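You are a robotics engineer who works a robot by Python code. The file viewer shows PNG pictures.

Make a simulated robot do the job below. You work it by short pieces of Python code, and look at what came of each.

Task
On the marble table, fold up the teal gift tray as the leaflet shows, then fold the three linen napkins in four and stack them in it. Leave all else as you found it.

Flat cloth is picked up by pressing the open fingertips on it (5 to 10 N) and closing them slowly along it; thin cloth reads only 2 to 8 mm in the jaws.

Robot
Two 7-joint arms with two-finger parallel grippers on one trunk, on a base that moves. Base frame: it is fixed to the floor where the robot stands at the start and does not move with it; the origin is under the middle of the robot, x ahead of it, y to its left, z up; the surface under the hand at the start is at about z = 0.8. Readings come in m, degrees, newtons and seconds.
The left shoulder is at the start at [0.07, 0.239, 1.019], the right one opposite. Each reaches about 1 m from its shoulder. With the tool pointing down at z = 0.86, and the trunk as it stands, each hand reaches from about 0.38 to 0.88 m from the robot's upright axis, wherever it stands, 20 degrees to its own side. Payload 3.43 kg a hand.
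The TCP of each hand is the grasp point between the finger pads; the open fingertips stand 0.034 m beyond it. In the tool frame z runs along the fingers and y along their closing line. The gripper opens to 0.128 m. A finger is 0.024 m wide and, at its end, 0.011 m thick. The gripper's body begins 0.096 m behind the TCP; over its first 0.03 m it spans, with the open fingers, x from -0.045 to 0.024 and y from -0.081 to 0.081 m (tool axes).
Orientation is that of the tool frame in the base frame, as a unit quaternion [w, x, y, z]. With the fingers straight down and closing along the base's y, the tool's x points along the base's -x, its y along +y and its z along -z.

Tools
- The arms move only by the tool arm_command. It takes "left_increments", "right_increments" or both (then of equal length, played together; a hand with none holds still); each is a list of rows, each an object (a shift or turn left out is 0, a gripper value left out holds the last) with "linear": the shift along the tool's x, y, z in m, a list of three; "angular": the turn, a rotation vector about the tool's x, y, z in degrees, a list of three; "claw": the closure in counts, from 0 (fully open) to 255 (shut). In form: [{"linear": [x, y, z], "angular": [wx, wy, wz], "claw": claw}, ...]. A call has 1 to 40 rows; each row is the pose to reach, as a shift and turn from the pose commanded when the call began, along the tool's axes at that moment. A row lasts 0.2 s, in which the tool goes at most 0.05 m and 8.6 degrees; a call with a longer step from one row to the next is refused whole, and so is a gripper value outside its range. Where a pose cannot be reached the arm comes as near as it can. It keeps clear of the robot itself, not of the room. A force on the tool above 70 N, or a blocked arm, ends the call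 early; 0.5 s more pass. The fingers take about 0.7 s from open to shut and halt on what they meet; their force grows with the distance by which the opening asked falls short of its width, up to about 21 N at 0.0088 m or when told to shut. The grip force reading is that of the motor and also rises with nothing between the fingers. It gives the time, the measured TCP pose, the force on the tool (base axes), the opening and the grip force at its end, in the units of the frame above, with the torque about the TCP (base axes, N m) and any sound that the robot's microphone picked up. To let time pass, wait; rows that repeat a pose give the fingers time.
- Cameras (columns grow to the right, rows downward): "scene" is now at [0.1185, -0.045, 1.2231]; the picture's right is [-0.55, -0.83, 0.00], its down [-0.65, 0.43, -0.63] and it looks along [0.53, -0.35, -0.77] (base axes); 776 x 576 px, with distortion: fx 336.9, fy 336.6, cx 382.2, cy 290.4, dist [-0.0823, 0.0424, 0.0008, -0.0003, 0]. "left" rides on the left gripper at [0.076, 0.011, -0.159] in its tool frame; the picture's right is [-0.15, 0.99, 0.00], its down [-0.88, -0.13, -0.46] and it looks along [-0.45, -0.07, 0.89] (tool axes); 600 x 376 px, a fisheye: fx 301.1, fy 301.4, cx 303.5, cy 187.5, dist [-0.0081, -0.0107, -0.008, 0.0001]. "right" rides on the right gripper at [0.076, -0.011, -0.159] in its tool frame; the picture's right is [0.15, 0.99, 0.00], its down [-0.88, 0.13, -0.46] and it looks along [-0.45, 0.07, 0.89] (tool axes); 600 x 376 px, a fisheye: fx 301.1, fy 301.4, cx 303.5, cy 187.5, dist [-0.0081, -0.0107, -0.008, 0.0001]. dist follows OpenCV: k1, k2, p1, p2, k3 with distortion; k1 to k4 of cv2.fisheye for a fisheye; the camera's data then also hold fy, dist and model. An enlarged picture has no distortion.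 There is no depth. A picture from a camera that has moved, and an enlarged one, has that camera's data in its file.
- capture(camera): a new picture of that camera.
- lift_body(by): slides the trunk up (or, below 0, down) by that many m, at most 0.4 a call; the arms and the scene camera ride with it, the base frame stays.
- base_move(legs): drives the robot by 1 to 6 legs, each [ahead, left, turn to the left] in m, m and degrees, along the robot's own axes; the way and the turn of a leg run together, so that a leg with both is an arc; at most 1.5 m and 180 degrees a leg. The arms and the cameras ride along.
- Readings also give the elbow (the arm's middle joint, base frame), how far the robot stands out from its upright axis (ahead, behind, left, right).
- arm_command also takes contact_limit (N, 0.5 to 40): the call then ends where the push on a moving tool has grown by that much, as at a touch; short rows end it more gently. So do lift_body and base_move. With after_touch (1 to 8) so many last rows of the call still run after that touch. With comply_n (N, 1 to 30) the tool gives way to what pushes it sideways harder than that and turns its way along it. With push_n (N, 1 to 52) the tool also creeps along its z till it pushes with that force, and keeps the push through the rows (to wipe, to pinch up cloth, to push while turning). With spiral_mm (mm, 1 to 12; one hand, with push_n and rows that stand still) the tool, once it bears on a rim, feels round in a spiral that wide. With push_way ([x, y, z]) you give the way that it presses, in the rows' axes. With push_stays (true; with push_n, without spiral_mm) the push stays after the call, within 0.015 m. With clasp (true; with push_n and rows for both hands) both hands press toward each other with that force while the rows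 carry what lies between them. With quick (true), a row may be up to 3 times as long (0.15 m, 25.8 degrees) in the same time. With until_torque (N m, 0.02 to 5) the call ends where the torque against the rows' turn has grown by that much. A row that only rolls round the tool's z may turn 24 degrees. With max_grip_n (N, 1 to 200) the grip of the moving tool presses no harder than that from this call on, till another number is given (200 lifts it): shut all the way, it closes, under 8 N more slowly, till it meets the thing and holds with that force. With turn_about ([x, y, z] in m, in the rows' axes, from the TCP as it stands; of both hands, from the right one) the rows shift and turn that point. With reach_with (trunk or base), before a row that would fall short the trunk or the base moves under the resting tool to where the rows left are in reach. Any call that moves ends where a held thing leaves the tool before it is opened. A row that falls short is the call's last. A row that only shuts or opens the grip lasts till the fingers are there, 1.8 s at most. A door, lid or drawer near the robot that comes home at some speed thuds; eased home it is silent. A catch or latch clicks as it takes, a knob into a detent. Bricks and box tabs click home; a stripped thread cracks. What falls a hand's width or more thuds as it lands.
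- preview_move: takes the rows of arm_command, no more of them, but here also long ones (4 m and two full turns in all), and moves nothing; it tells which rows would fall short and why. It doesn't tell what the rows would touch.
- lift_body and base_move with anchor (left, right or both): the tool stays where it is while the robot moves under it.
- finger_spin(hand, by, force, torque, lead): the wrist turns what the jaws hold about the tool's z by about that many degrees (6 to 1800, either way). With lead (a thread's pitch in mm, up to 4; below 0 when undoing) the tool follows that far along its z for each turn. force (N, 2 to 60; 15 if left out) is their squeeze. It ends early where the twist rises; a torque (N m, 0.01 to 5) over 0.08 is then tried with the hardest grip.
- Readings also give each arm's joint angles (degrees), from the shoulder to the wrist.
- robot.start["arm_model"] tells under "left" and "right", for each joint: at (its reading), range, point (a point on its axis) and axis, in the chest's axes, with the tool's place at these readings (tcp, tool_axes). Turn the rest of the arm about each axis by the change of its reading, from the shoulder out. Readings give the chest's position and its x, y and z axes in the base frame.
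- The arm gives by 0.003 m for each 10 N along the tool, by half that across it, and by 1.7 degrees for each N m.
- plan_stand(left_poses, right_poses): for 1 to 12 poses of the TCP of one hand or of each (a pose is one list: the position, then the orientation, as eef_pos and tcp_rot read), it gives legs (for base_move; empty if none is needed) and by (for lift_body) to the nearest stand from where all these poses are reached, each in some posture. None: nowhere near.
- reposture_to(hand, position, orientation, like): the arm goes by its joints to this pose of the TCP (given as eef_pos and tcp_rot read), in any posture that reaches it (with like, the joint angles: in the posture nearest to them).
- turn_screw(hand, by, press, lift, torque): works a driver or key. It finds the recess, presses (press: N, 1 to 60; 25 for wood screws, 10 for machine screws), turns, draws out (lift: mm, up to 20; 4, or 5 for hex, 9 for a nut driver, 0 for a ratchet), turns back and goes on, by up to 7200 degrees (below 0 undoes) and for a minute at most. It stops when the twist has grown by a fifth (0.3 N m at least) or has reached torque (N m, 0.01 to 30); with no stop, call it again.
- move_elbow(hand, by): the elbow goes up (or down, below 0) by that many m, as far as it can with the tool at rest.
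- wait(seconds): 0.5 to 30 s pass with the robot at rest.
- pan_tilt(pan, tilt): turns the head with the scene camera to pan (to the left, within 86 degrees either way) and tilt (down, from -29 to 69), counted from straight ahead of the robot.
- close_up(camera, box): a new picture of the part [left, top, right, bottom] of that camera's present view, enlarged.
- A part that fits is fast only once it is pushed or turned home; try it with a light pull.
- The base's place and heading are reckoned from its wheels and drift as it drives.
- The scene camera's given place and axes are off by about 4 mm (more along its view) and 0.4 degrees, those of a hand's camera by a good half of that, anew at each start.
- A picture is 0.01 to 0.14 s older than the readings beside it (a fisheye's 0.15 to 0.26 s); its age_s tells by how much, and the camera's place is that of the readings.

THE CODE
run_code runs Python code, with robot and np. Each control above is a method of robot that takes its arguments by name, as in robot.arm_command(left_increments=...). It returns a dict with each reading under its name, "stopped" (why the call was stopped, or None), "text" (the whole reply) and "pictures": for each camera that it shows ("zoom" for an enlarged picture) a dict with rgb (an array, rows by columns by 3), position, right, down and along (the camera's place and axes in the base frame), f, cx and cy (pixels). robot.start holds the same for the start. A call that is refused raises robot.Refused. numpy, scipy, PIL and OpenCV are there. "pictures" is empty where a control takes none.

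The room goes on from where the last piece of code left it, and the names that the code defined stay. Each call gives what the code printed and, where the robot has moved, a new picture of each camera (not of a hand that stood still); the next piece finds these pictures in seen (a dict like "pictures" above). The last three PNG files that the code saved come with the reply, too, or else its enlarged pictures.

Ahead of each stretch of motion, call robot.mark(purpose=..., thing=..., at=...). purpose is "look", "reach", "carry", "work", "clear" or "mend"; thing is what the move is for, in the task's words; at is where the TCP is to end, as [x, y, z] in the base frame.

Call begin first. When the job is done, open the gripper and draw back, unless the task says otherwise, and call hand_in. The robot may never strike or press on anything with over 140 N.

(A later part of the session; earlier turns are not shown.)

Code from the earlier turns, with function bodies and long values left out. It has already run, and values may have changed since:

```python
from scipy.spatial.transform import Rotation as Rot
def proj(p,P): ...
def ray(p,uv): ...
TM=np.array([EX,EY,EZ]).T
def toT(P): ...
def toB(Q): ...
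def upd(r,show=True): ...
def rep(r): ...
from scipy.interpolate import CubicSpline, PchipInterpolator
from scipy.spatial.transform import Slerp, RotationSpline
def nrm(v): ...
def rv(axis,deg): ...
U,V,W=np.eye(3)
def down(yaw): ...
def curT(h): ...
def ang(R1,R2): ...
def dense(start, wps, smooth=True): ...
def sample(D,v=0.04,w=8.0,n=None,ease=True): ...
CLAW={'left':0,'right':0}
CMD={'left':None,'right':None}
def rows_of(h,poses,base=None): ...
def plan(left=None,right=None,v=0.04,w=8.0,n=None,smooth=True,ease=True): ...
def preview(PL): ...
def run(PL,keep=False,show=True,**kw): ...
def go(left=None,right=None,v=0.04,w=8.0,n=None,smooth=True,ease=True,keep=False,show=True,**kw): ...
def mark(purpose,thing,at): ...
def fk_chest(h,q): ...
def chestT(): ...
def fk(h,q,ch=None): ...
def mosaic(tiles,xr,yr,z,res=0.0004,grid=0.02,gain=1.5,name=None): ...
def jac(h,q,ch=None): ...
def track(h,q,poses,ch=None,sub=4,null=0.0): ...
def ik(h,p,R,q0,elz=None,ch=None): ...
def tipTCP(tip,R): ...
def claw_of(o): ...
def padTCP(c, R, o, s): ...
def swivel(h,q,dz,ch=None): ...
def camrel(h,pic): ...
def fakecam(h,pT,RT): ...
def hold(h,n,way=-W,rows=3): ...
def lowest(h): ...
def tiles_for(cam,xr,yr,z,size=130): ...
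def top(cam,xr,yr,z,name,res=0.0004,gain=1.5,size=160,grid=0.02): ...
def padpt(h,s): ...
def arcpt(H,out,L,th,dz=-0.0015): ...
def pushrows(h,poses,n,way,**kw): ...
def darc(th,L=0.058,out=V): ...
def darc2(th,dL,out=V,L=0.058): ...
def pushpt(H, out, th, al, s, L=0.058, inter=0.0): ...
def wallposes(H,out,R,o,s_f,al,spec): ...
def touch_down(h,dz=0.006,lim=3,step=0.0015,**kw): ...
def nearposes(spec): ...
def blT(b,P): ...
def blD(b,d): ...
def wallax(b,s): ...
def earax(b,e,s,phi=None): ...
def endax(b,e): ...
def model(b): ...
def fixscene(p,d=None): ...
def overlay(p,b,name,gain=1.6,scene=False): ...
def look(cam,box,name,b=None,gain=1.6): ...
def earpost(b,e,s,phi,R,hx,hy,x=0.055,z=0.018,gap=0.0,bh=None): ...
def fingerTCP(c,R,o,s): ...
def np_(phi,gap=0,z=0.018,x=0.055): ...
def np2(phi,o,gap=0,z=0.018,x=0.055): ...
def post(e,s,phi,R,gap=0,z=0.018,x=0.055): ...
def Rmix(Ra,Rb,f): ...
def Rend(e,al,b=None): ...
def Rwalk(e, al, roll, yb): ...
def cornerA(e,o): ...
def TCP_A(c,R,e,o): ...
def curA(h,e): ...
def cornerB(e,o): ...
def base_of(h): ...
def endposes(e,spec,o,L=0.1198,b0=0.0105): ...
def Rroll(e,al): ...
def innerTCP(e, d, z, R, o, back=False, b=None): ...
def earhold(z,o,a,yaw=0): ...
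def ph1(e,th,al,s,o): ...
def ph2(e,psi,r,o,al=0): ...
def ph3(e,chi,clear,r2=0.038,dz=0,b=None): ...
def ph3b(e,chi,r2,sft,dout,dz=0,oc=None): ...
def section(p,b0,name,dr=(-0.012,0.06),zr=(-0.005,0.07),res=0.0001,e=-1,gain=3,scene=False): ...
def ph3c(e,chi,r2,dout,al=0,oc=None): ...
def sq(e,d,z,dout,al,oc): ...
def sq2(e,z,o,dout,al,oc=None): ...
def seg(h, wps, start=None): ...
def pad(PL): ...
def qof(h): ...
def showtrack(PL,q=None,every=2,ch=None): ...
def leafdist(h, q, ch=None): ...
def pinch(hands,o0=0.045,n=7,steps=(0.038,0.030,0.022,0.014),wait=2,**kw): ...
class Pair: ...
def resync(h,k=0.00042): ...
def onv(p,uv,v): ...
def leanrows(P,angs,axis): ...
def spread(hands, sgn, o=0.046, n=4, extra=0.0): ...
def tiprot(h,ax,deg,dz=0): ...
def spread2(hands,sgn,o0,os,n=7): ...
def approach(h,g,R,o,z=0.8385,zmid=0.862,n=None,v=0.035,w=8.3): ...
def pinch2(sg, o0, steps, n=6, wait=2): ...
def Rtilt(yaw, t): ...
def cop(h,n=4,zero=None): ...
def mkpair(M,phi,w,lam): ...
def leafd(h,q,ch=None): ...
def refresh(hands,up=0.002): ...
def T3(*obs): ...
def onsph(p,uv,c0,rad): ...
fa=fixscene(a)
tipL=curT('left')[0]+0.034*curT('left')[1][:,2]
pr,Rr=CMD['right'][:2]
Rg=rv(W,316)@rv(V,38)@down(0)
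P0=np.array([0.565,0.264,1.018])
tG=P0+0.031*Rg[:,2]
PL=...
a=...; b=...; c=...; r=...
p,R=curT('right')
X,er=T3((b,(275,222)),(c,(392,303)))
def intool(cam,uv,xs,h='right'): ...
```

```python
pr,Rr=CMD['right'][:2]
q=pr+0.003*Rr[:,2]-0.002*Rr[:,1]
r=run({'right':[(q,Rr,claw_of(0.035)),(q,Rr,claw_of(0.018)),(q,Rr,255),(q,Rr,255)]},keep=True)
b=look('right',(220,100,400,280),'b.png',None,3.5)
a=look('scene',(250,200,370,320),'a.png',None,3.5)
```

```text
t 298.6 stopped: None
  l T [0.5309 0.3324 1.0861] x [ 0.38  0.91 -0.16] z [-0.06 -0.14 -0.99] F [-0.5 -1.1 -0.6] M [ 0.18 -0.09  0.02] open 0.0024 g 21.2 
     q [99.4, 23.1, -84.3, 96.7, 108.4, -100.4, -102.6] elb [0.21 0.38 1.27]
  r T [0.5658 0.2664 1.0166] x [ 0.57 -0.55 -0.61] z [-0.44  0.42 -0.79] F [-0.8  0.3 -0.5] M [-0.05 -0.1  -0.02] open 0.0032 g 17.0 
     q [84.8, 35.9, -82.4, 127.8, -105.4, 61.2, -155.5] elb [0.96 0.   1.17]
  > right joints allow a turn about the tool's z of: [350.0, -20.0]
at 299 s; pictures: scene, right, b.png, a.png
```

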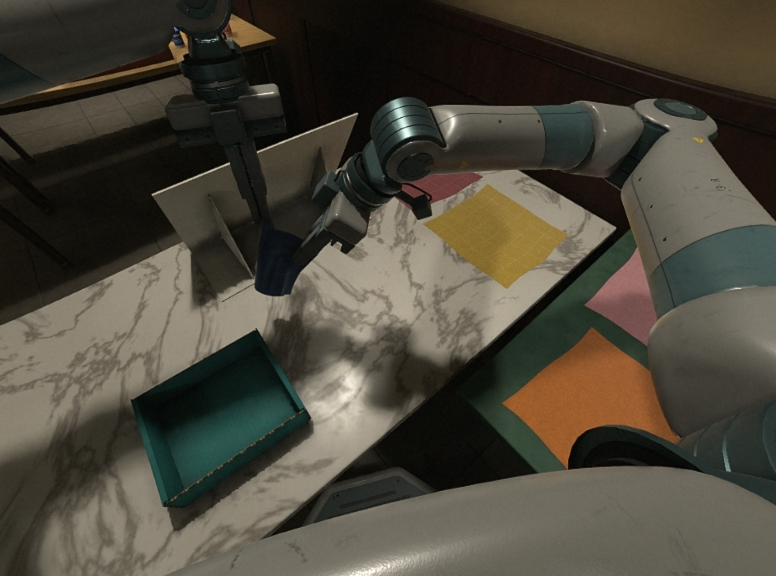

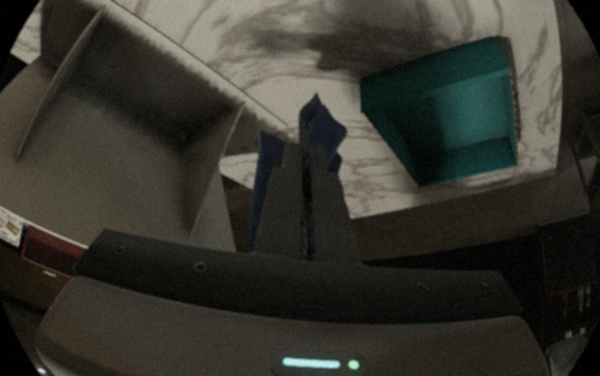

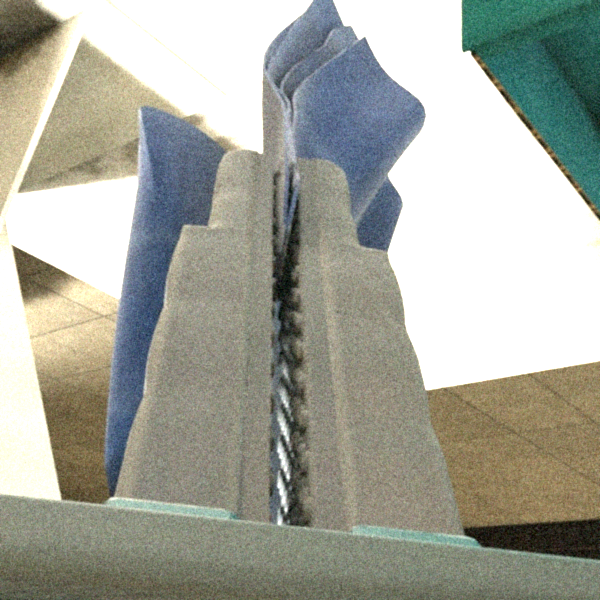

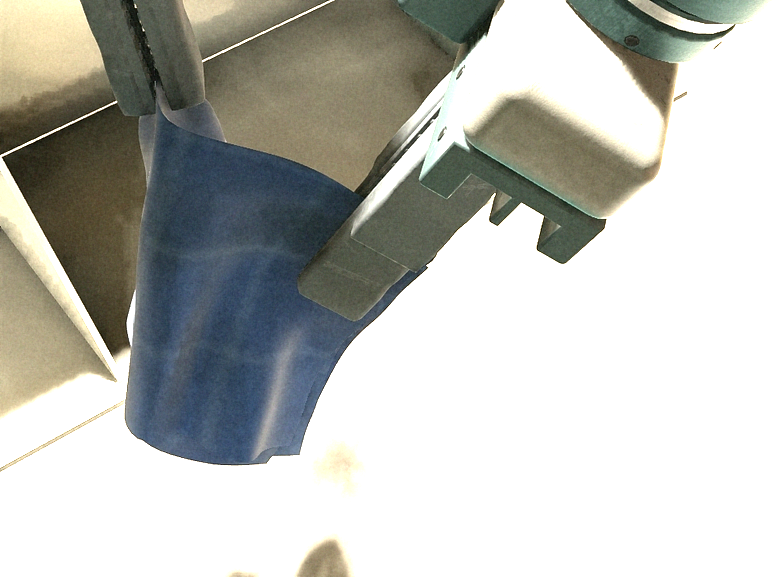

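```python
P2=mkpair([0.525,0.212,0.985],-90,0.107,9);G=P2.poses(P2.M,P2.phi,0)
G['right']=(G['right'][0]-[0,0,0.008],G['right'][1],None)
D={h:dense((*base_of(h),255),[G[h]]) for h in G}
N=max(sample(d,0.018,6,'count') for d in D.values());PL={h:sample(d,0.018,6,N) for h,d in D.items()}
r=preview(PL);qq=showtrack(PL,every=30)
print([round(float(np.linalg.norm(a_[0]+0.034*a_[1][:,2]-b_[0]-0.034*b_[1][:,2])),3) for a_,b_ in zip(PL['left'],PL['right'])])
if 'every row' in r['text']:
    mark('mend','blue linen napkin: level it between the hands',PL['right'][-1][0])
    r=run(PL,keep=True)
    a=look('scene',(270,270,370,370),'a.png',None,3.5)
    b=look('right',(255,85,355,185),'b.png',None,3.5)
    c=look('left',(250,75,350,175),'c.png',None,2.5)
```

```text
10 rows: every row is in reach
l 0 [0.53  0.33  1.081] [  99.   23.  -85.   97.  108. -100. -101.] 0.0 elb [0.21 0.38 1.26]
l 9 [0.525 0.271 1.019] [ 95.  25. -88. 110. 104. -89. -71.] 0.0 elb [0.2  0.39 1.23]
r 0 [0.564 0.258 1.018] [  85.   35.  -83.  129. -106.   63. -150.] 0.0 elb [0.96 0.01 1.17]
r 9 [0.525 0.153 1.011] [ 95.  17. -86. 135. -92.  92. -86.] 0.0 elb [0.86 0.11 1.23]
[0.081, 0.081, 0.081, 0.083, 0.085, 0.089, 0.093, 0.099, 0.105, 0.107]
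t 302.1 stopped: None
  l T [0.5252 0.2675 1.0187] x [-0.    0.99 -0.16] z [-0.   -0.16 -0.99] F [-0.6 -3.6  1.1] M [-0.2  -0.09  0.  ] open 0.0024 g 20.6 
     q [95.4, 25.1, -88.1, 110.8, 104.5, -89.2, -69.7] elb [0.2  0.38 1.24]
  r T [0.524  0.1549 1.0091] x [-0.   -0.99 -0.15] z [ 0.    0.15 -0.99] F [-0.5  4.5 -0.3] M [-0.09 -0.1  -0.01] open 0.0032 g 17.2 
     q [94.1, 15.7, -85.3, 134.6, -92.0, 92.6, -85.2] elb [0.86 0.11 1.23]
  > left joints allow a turn about the tool's z of: [100.0, -280.0]
  > right joints allow a turn about the tool's z of: [260.0, -80.0]
at 302 s; pictures: scene, right, left, a.png, b.png, c.png
```

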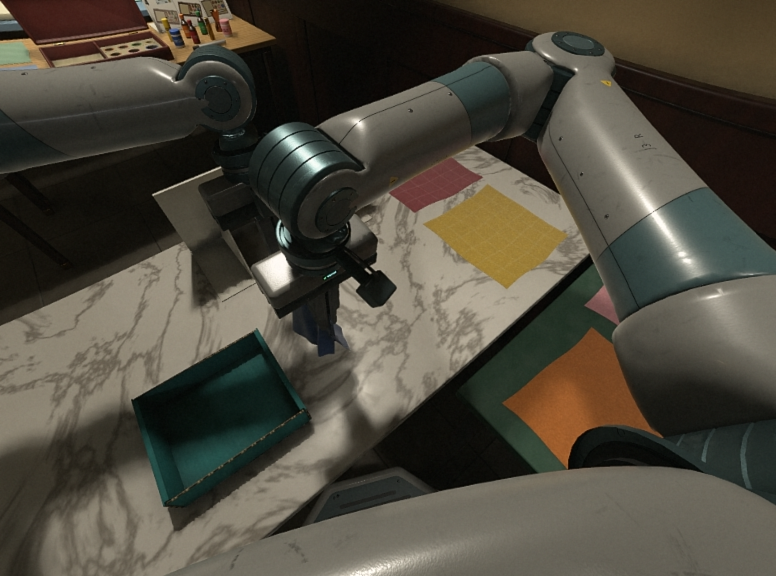

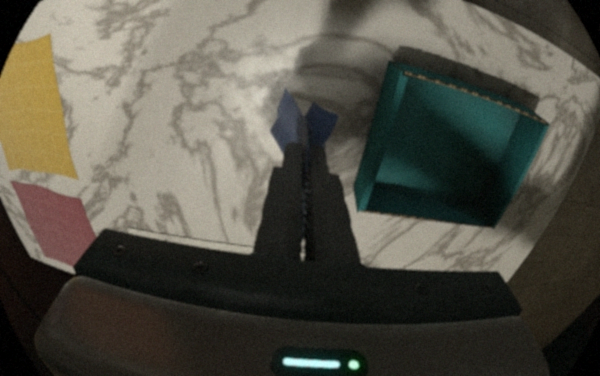

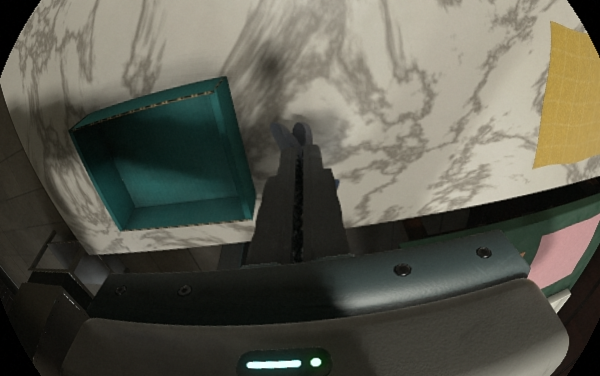

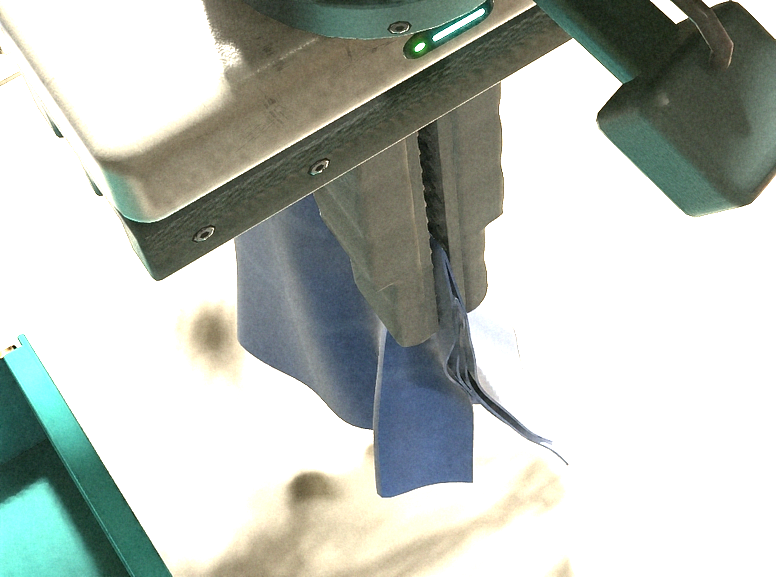

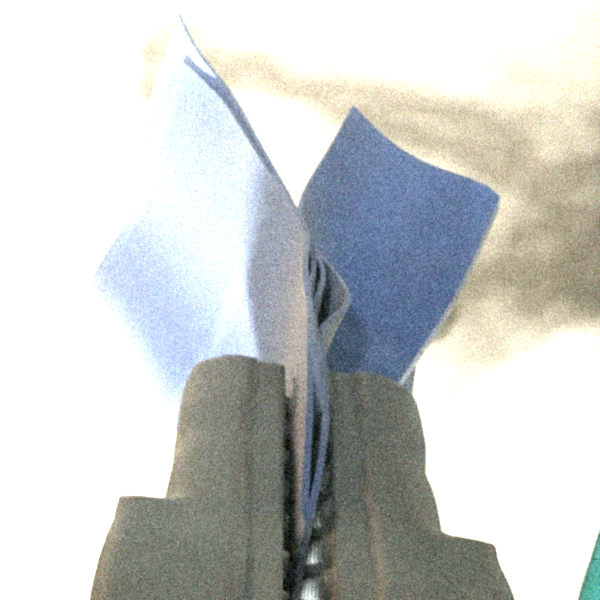

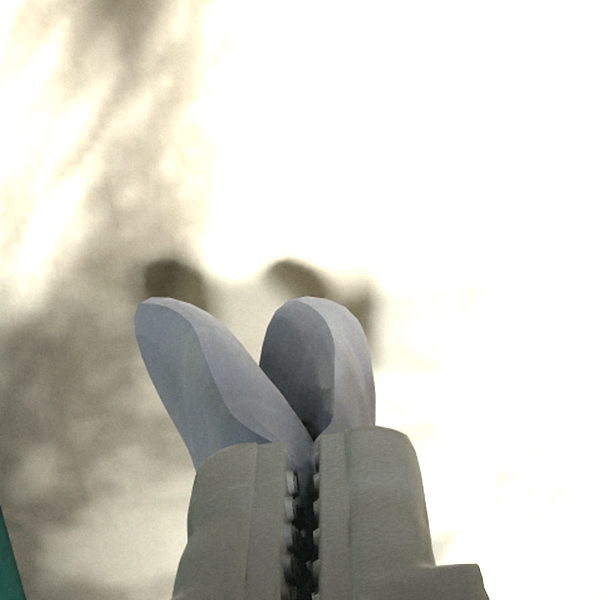

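```python
fa=fixscene(a)
for nm,s_,b_ in[('+u inner',(567,464),(180,13)),('+u outer',(552,441),(187,62)),('-u corner',(472,482),(352,106)),('-u lobe',(382,497),(497,196)),('+u lobe',(517,355),(95,285))]:
    print(nm,T3((fa,s_),(b,b_)))
print('far -u',T3((fa,(240,343)),(c,(150,298))))
for h in('left','right'):print(curT(h)[0]+0.034*curT(h)[1][:,2])
top('right',(0.19,0.47),(0.08,0.32),0.8608,'a.png',res=0.0004,gain=2.0,grid=0.02)
top('left',(0.19,0.47),(0.08,0.32),0.8608,'b.png',res=0.0004,gain=2.0,grid=0.02)
```

```text
+u inner (array([0.5468, 0.1369, 0.8855]), array([0.0007, 0.0007]))
+u outer (array([0.5443, 0.1393, 0.9003]), array([0.0008, 0.0008]))
-u corner (array([0.5189, 0.1418, 0.9019]), array([0.0005, 0.0005]))
-u lobe (array([0.4954, 0.1498, 0.9092]), array([0.0002, 0.0002]))
+u lobe (array([0.5572, 0.1839, 0.8787]), array([0.0042, 0.0042]))
far -u (array([0.4926, 0.2426, 0.8685]), array([0.0002, 0.0002]))
[0.5251 0.2621 0.9851]
[0.5242 0.1601 0.9755]
at 303 s; pictures: a.png, b.png
```

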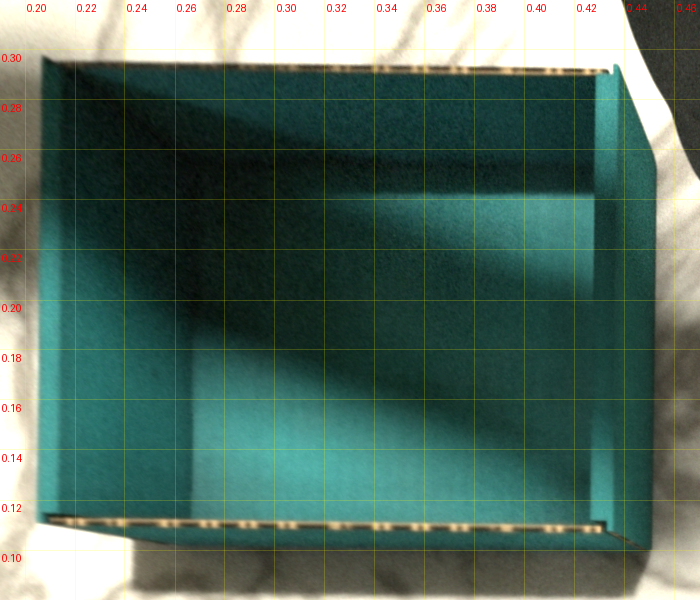

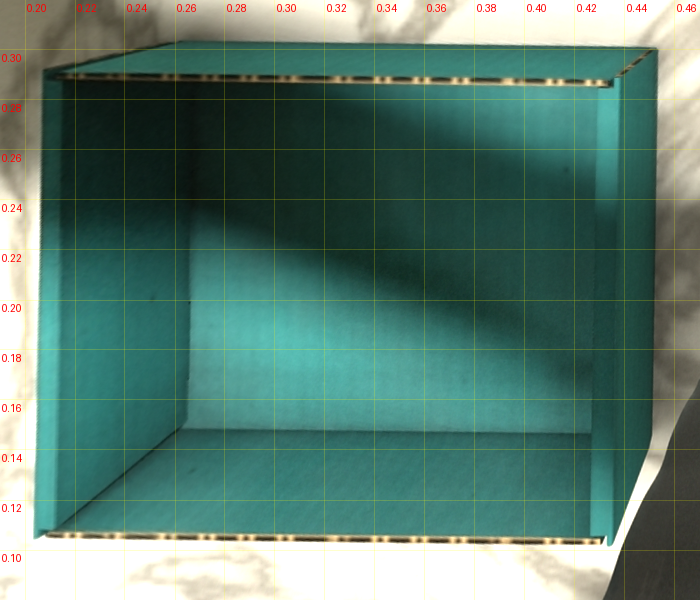

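```python
def laypath(start,wps,off,w,vv,lam=9,phi=-91.0,v=0.022):
    # wps: (u,z,alpha,tau) of the left tips; the right tips are `off` farther along the cloth
    out={}
    for h,k in(('left',1),('right',-1)):
        W_=[]
        for u,z,al,tau in wps:
            Rh=rv(W,phi)@rv(U,tau)@(rv(V,-lam)@down(180) if h=='left' else rv(V,lam)@down(0))
            t=np.array([u,vv+k*w/2-(u-0.32)*0.017,z])
            if h=='right': t=t+off*np.array([np.sin(np.radians(al)),0,-np.cos(np.radians(al))])
            W_.append((tipTCP(t,Rh),Rh))
        out[h]=W_
    # common timing
    n=[max(1,int(np.ceil(np.hypot(b_[0]-a_[0],b_[1]-a_[1])/v))) for a_,b_ in zip([start]+list(wps[:-1]),wps)]
    PL={}
    for h in out:
        P=np.array([base_of(h)[0]]+[q[0] for q in out[h]]);Rs=[base_of(h)[1]]+[q[1] for q in out[h]]
        s=np.r_[0,np.cumsum([np.hypot(b_[0]-a_[0],b_[1]-a_[1]) for a_,b_ in zip([start]+list(wps[:-1]),wps)])]
        N=int(np.ceil(s[-1]/v+1.4));st=np.ones(N);st[0]=0.5;st[-1]=0.35;st[-2]=0.7;f=np.cumsum(st)/st.sum()*s[-1];f[-1]=s[-1]
        Pi=PchipInterpolator(s,P)(f);Ri=Slerp(s,Rot.from_matrix(np.array(Rs)))(np.clip(f,0,s[-1])).as_matrix()
        PL[h]=[(Pi[i],Ri[i],None) for i in range(N)]
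    return PL
wps=[(0.47,0.974,0,0),(0.425,0.957,5,0),(0.383,0.935,32,3),(0.345,0.897,66,6),(0.319,0.853,88,9),(0.300,0.822,88,11),(0.286,0.8115,90,12)]
PL=laypath((0.525,0.985),wps,0.021,0.098,0.201)
ext={h:PL[h]+[(PL[h][-1][0]+[-0.03,0,0.002],PL[h][-1][1],None),(PL[h][-1][0]+[-0.025,0,0.04],PL[h][-1][1],None)] for h in PL}
r=preview(ext);qq=showtrack(PL,every=4)
```

```text
18 rows: right hand would fall short: row 16, 17, 18 (row 16: the arm would meet the robot's body; short by 0.003 m and 0.0 degrees; no clear posture reaches the last pose from here; it does with the base 0.0 m ahead and 0.1 to the left; it does with the tool turned by [14.0, 5.0, -1.0] degrees about the base axes; with reach_with the robot looks for a place from which the rows are in reach)
l 0 [0.514 0.266 1.017] [ 95.  26. -88. 112. 104. -89. -70.] 0.0 elb [0.19 0.39 1.23]
l 4 [0.433 0.253 0.994] [ 93.  37. -89. 124. 102. -88. -69.] 0.0 elb [0.11 0.38 1.22]
l 8 [0.358 0.255 0.949] [ 88.  51. -91. 133.  95. -83. -75.] 0.0 elb [0.01 0.36 1.19]
l 12 [0.309 0.256 0.877] [ 79.  61. -94. 136.  84. -74. -84.] 0.0 elb [-0.06  0.32  1.15]
l 15 [0.279 0.256 0.844] [ 74.  67. -96. 135.  80. -68. -90.] 0.0 elb [-0.1   0.29  1.14]
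r 0 [0.514 0.151 1.006] [ 94.  15. -86. 135. -93.  92. -84.] 0.0 elb [0.85 0.12 1.23]
r 4 [0.434 0.145 0.973] [ 91.   2. -89. 131. -98.  92. -74.] 0.0 elb [0.77 0.16 1.21]
r 8 [0.374 0.146 0.936] [  89.  -10.  -95.  123. -100.   94.  -70.] 0.0 elb [0.68 0.19 1.19]
r 12 [0.329 0.147 0.877] [  85.  -19. -102.  114. -104.   94.  -70.] 0.0 elb [0.61 0.19 1.16]
r 15 [0.3   0.147 0.844] [  76.  -23. -103.  107. -110.  101.  -73.] 0.0 elb [0.58 0.18 1.1 ]
at 303 s; pictures: scene
```

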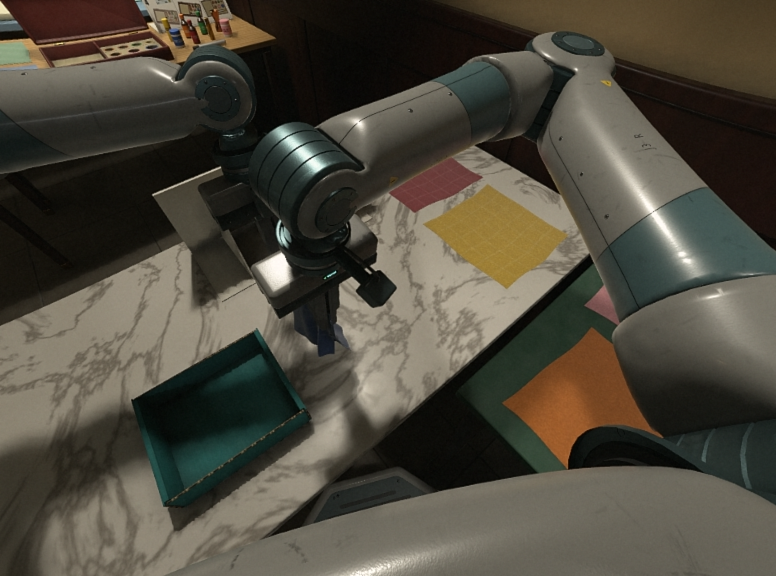

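```python
def laypath(start,wps,off,w,vv,lam=9,phi=-91.0,v=0.022,roll=0):
    out={}
    for h,k in(('left',1),('right',-1)):
        W_=[]
        for i,(u,z,al,tau) in enumerate(wps):
            ro=roll*min(1,(i+1)/(len(wps)-2))
            Rh=rv(W,phi)@rv(U,tau)@(rv(V,-lam-ro)@down(180) if h=='left' else rv(V,lam-ro)@down(0))
            t=np.array([u,vv+k*w/2-(u-0.32)*0.017,z])
            if h=='right': t=t+off*np.array([np.sin(np.radians(al)),0,-np.cos(np.radians(al))])
            W_.append((tipTCP(t,Rh),Rh))
        out[h]=W_
    PL={}
    for h in out:
        P=np.array([base_of(h)[0]]+[q[0] for q in out[h]]);Rs=[base_of(h)[1]]+[q[1] for q in out[h]]
        s=np.r_[0,np.cumsum([np.hypot(b_[0]-a_[0],b_[1]-a_[1]) for a_,b_ in zip([start]+list(wps[:-1]),wps)])]
        N=int(np.ceil(s[-1]/v+1.4));st=np.ones(N);st[0]=0.5;st[-1]=0.35;st[-2]=0.7;f=np.cumsum(st)/st.sum()*s[-1];f[-1]=s[-1]
        Pi=PchipInterpolator(s,P)(f);Ri=Slerp(s,Rot.from_matrix(np.array(Rs)))(np.clip(f,0,s[-1])).as_matrix()
        PL[h]=[(Pi[i],Ri[i],None) for i in range(N)]
    return PL
for roll,tl in((9,16),(9,12),(12,16),(12,12)):
    wps=[(0.47,0.974,0,0),(0.425,0.957,5,0),(0.383,0.935,32,tl*.25),(0.345,0.897,66,tl*.5),(0.319,0.853,88,tl*.75),(0.300,0.823,88,tl*.9),(0.286,0.8135,90,tl)]
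    PL=laypath((0.525,0.985),wps,0.021,0.098,0.200,roll=roll)
    ext={h:PL[h]+[(PL[h][-1][0]+[-0.025,0,0.002],PL[h][-1][1],None),(PL[h][-1][0]+[-0.02,0,0.04],PL[h][-1][1],None)] for h in PL}
    print(roll,tl,end=' ');r=preview(ext)
```

```text
9 16 18 rows: right hand would fall short: row 15, 16, 17, 18 (row 15: the arm would meet the robot's body; short by 0.004 m and 0.0 degrees; no clear posture reaches the last pose from here; it does with the base 0.0 m ahead and 0.1 to the left; it does with the tool turned by [14.0, 5.0, -3.0] degrees about the base axes; with reach_with the robot looks for a place from which the rows are in reach)
9 12 18 rows: right hand would fall short: row 17, 18 (row 17: the arm would meet the robot's body; short by 0.021 m and 0.0 degrees; no clear posture reaches the last pose from here; it does with the base 0.0 m ahead and 0.1 to the left; it does with the tool turned by [14.0, 5.0, -2.0] degrees about the base axes; with reach_with the robot looks for a place from which the rows are in reach)
12 16 18 rows: right hand would fall short: row 16, 17, 18 (row 16: the arm would meet the robot's body; short by 0.01 m and 1.0 degrees; no clear posture reaches the last pose from here; it does with the base 0.0 m ahead and 0.1 to the left; it does with the tool turned by [14.0, 5.0, -4.0] degrees about the base axes; with reach_with the robot looks for a place from which the rows are in reach)
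12 12 18 rows: right hand would fall short: row 17, 18 (row 17: the arm would meet the robot's body; short by 0.019 m and 0.0 degrees; no clear posture reaches the last pose from here; it does with the base 0.0 m ahead and 0.1 to the left; it does with the tool turned by [14.0, 5.0, -3.0] degrees about the base axes; with reach_with the robot looks for a place from which the rows are in reach)
at 303 s; pictures: scene
```

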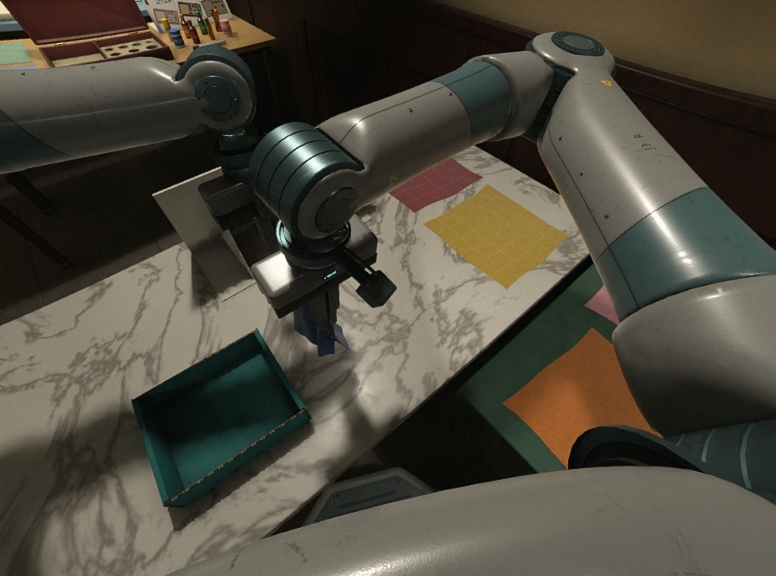

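```python
mark('carry','blue linen napkin: to the teal gift tray',[0.47,0.12,1.0])
r=upd(robot.base_move(legs=[[-0.055,0,6]]))
CMD['left']=CMD['right']=None
tl_=curT('left')[0]+0.034*curT('left')[1][:,2];print(tl_)
top('left',(0.19,0.47),(0.08,0.32),0.8608,'b.png',res=0.0004,gain=2.0,grid=0.02)
for roll,tl in((3,22),(3,18),(3,14)):
    wps=[(0.448,0.968,0,0),(0.42,0.955,8,0),(0.383,0.935,32,tl*.25),(0.345,0.897,66,tl*.5),(0.319,0.853,88,tl*.75),(0.300,0.823,88,tl*.9),(0.286,0.8135,90,tl)]
    PL=laypath((tl_[0],tl_[2]),wps,0.021,0.098,0.200,roll=roll)
    ext={h:PL[h]+[(PL[h][-1][0]+[-0.025,0,0.002],PL[h][-1][1],None),(PL[h][-1][0]+[-0.02,0,0.04],PL[h][-1][1],None)] for h in PL}
    print(roll,tl,end=' ');r=preview(ext)
```

```text
t 304.6 stopped: None
  l T [0.4555 0.2321 1.0187] x [-0.11  0.98 -0.16] z [ 0.01 -0.16 -0.99] F [ 0.5 -3.9  0.6] M [-0.07  0.03 -0.02] open 0.0024 g 21.1 
     q [95.4, 25.1, -88.0, 110.9, 104.5, -89.2, -69.7] elb [0.12 0.31 1.24]
  r T [0.4662 0.1198 1.0091] x [ 0.1  -0.98 -0.15] z [-0.01  0.15 -0.99] F [-0.6  3.3  0.3] M [ 0.06 -0.05  0.  ] open 0.0032 g 17.6 
     q [94.2, 15.7, -85.3, 134.6, -92.0, 92.6, -85.0] elb [0.8  0.11 1.23]
[0.4559 0.2267 0.9851]
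3 22 15 rows: every row is in reach
3 18 15 rows: every row is in reach
3 14 15 rows: every row is in reach
at 305 s; pictures: scene, right, left, b.png
```

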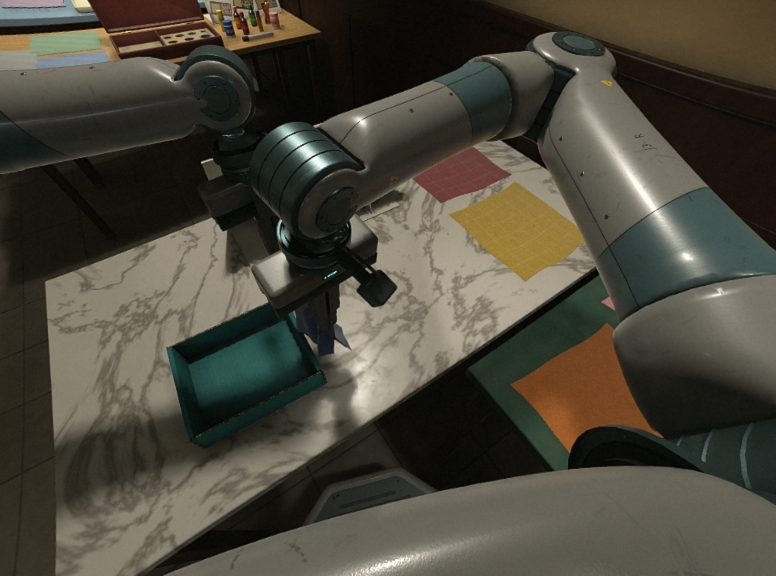

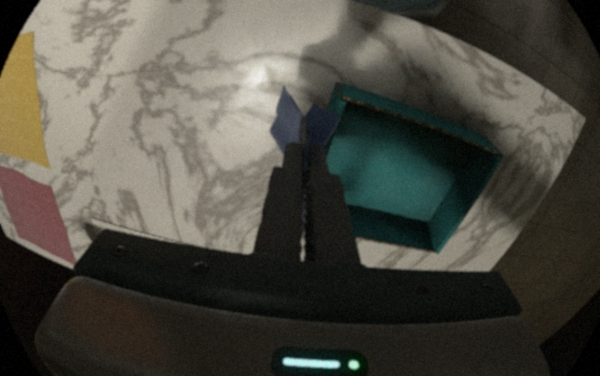

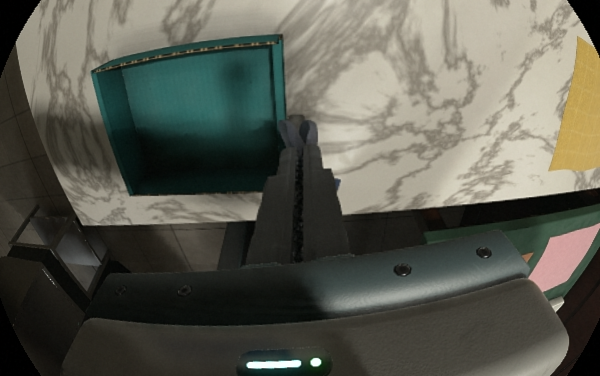

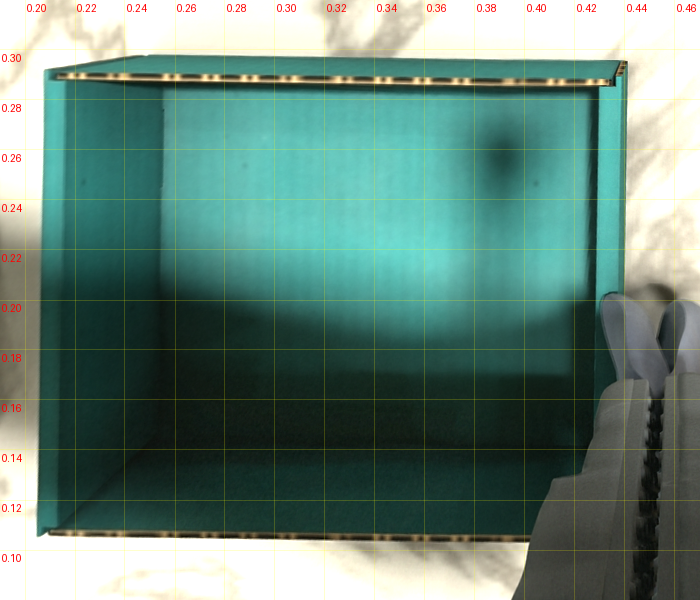

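```python
tl=16
wps=[(0.462,0.967,0,0),(0.44,0.955,3,0),(0.41,0.946,16,1),(0.380,0.931,35,tl*.25),(0.345,0.897,66,tl*.5),(0.320,0.853,88,tl*.75),(0.302,0.823,88,tl*.9),(0.288,0.8135,90,tl)]
PL=laypath((tl_[0],tl_[2]),wps,0.021,0.098,0.200,roll=2,v=0.019)
# the hands cross to the tray's middle line while still outside the rim
r=preview(PL)
print(np.array([q[0]+0.034*q[1][:,2] for q in PL['left']]).round(3))
print(np.array([q[0]+0.034*q[1][:,2] for q in PL['right']]).round(3))
if 'every row' in r['text']:
    mark('carry','blue linen napkin: lay it in the teal gift tray',PL['right'][-1][0])
    r=run(PL,keep=True)
    a=look('scene',(160,300,330,450),'a.png',None,3)
    b=look('right',(140,60,420,270),'b.png',None,3.5)
    c=look('left',(200,60,480,270),'c.png',None,2.5)
```

```text
16 rows: every row is in reach
[[0.461 0.239 0.975]
 [0.459 0.247 0.962]
 [0.439 0.247 0.955]
 [0.422 0.247 0.95 ]
 [0.405 0.248 0.944]
 [0.389 0.248 0.936]
 [0.374 0.248 0.927]
 [0.361 0.248 0.915]
 [0.348 0.249 0.901]
 [0.338 0.249 0.887]
 [0.33  0.249 0.871]
 [0.321 0.249 0.855]
 [0.313 0.249 0.839]
 [0.303 0.249 0.824]
 [0.294 0.249 0.817]
 [0.288 0.25  0.814]]
[[0.465 0.14  0.959]
 [0.457 0.149 0.941]
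 [0.441 0.149 0.934]
 [0.426 0.149 0.929]
 [0.412 0.15  0.924]
 [0.399 0.15  0.918]
 [0.387 0.15  0.911]
 [0.377 0.15  0.902]
 [0.367 0.151 0.892]
 [0.358 0.151 0.881]
 [0.35  0.151 0.868]
 [0.342 0.151 0.854]
 [0.334 0.151 0.839]
 [0.324 0.151 0.823]
 [0.315 0.151 0.816]
 [0.309 0.152 0.814]]
t 310.0 stopped: None
  l T [0.2797 0.2564 0.8459] x [ 0.07  0.98 -0.18] z [ 0.27 -0.19 -0.94] F [-0.6 -1.3  0.1] M [-0.04 -0.19  0.03] open 0.0024 g 20.9 
     q [74.1, 57.0, -91.5, 121.6, 88.4, -68.0, -102.3] elb [-0.11  0.23  1.13]
  r T [0.299  0.1479 0.8474] x [ 0.02 -0.99 -0.11] z [ 0.28  0.11 -0.95] F [0.3 1.  5.1] M [-0.1   0.05 -0.01] open 0.0032 g 17.0 
     q [82.8, -17.6, -104.4, 102.3, -102.4, 96.9, -76.2] elb [0.56 0.16 1.14]
  > left joints allow a turn about the tool's z of: [70.0, -270.0]
  > right joints allow a turn about the tool's z of: [250.0, -90.0]
at 310 s; pictures: scene, right, left, a.png, b.png, c.png
```

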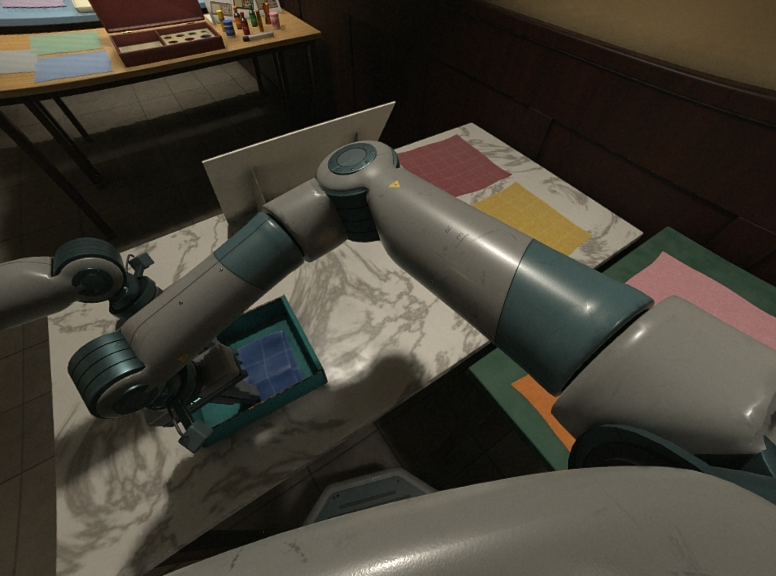

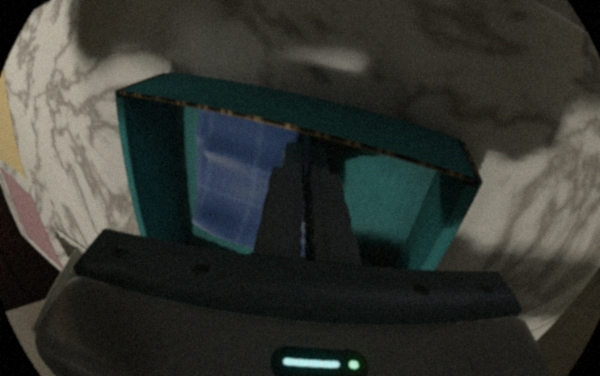

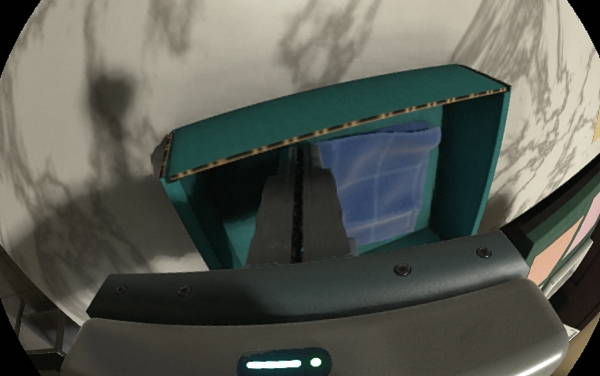

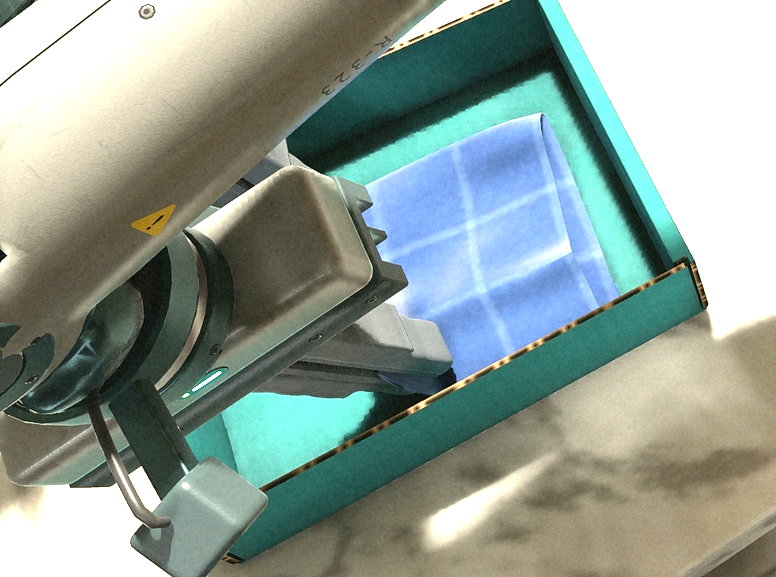

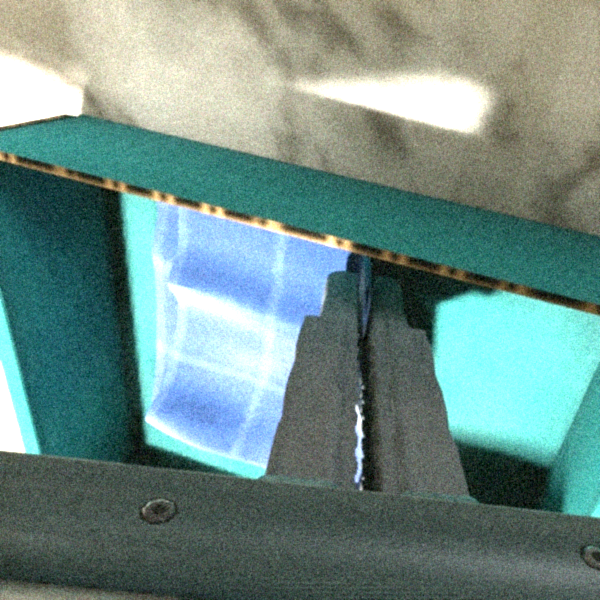

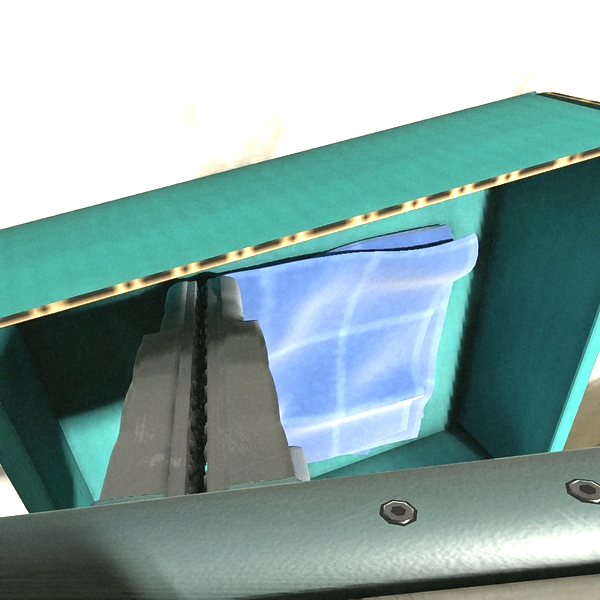

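```python
def release(nudge={'left':0.010,'right':0.027},o=0.024,dt=(0,-3,-6,-8),up=0.085,dz=0.002):
    PL={}
    for h in('left','right'):
        p,R=base_of(h);tip=p+0.034*R[:,2];n=nudge[h];rows=[]
        for du,z,t,oo in[(0.0055,dz/2,dt[0],0.013),(o/2-0.001,dz,dt[1],o),(o/2-0.001+n*0.55,dz,dt[2],o),(o/2-0.001+n,dz,dt[3],o),(o/2+n,0.02,dt[3],o),(o/2+n-0.004,0.055,dt[3],o),(o/2+n-0.015,up,dt[3],o)]:
            Rh=rv(V,-t)@R
            rows.append((tipTCP(tip+[-du,0,z],Rh),Rh,claw_of(oo)))
        PL[h]=rows
    return PL
PL=release()
print(PL['left'][3][1][:,2])
r=preview(PL)
if 'every row' in r['text']:
    mark('clear','blue linen napkin',PL['right'][-1][0])
    r=run(PL)
    top('left',(0.19,0.47),(0.08,0.32),0.808,'a.png',res=0.0004,gain=2.2,grid=0.02)
    top('right',(0.19,0.47),(0.08,0.32),0.808,'b.png',res=0.0004,gain=2.5,grid=0.02)
    look('scene',(160,300,330,450),'c.png',None,3)
```

```text
[ 0.1333 -0.1955 -0.9716]
7 rows: every row is in reach
t 312.8 stopped: None
  l T [0.2776 0.2566 0.9311] x [ 0.04  0.98 -0.19] z [ 0.14 -0.2  -0.97] F [-0.3  0.1 -0.7] M [-0.03 -0.08 -0.01] open 0.0238 g 0.1 
     q [84.2, 54.1, -88.8, 123.6, 96.7, -81.7, -94.9] elb [-0.09  0.25  1.17]
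  r T [0.2813 0.1473 0.9313] x [-0.   -0.99 -0.12] z [ 0.14  0.12 -0.98] F [-0.4  0.8  0. ] M [-0.16 -0.07 -0.04] open 0.0234 g 0.0 
     q [88.1, -15.1, -94.0, 107.4, -97.5, 96.7, -75.0] elb [0.58 0.17 1.18]
  > left joints allow a turn about the tool's z of: [70.0, -270.0]
  > right joints allow a turn about the tool's z of: [250.0, -90.0]
at 313 s; pictures: scene, right, left, a.png, b.png, c.png
```

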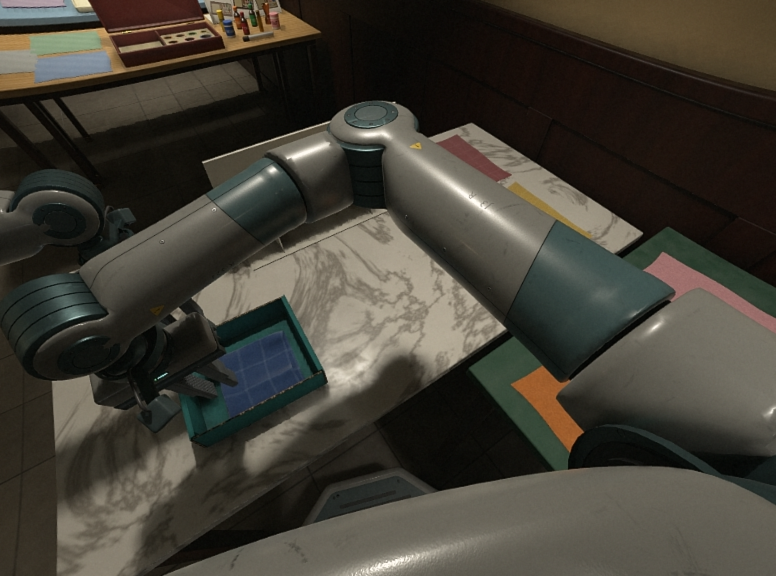

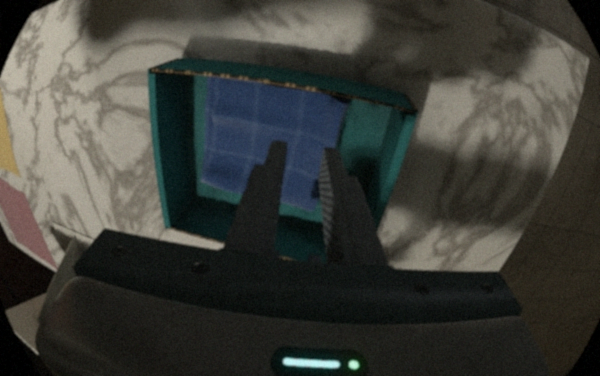

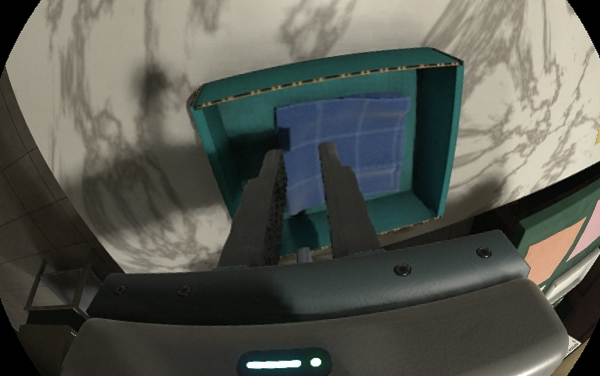

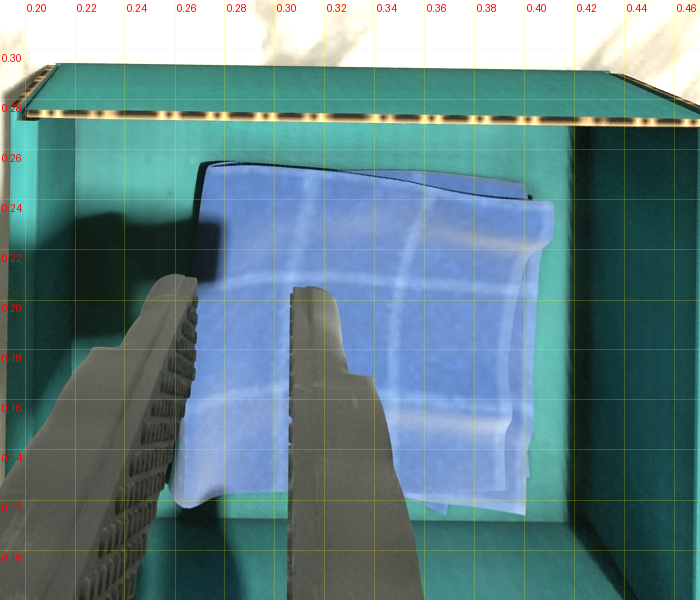

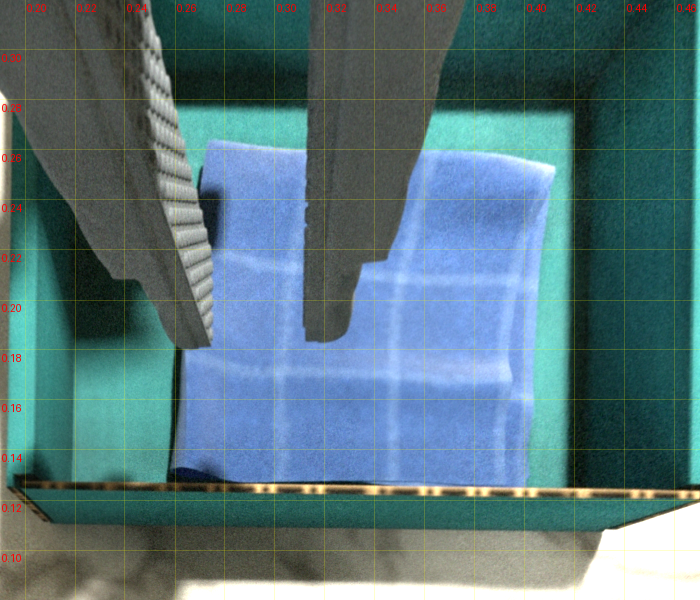

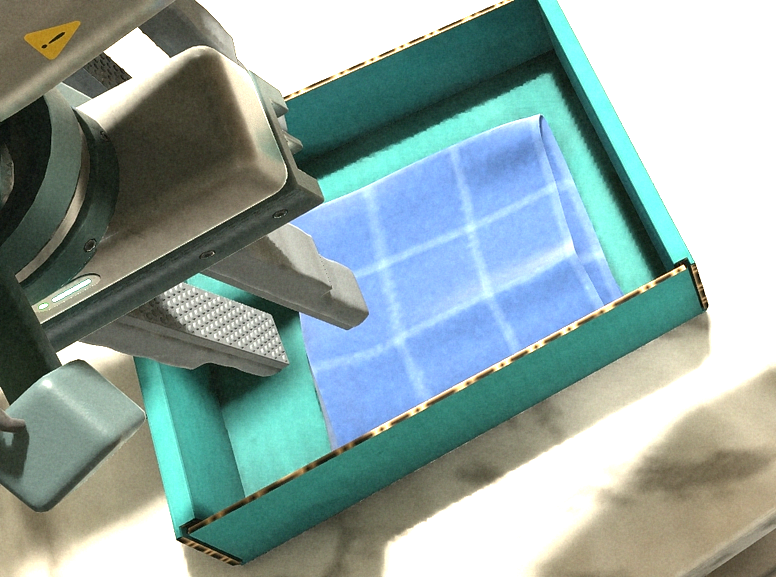

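```python
look('left',(365,165,415,215),'a.png',None,2.5)
look('left',(375,85,425,135),'b.png',None,2.5)
c,C=chestT();print(c,np.degrees(np.arctan2(C[0,0],C[1,0])))
for h in('left','right'):
    p,R,pts,_=fk(h,qof(h));print(h,pts.round(3)[[0,1,3,5]])
```

```text
[ 0.3425 -0.2487  1.1991] 18.074327584064076
left [[ 0.206 -0.134  1.199]
 [ 0.134 -0.11   1.198]
 [-0.092  0.254  1.17 ]
 [ 0.243  0.301  1.162]]
right [[ 0.517 -0.235  1.2  ]
 [ 0.589 -0.259  1.2  ]
 [ 0.579  0.17   1.184]
 [ 0.245  0.117  1.165]]
at 313 s; pictures: a.png, b.png
```

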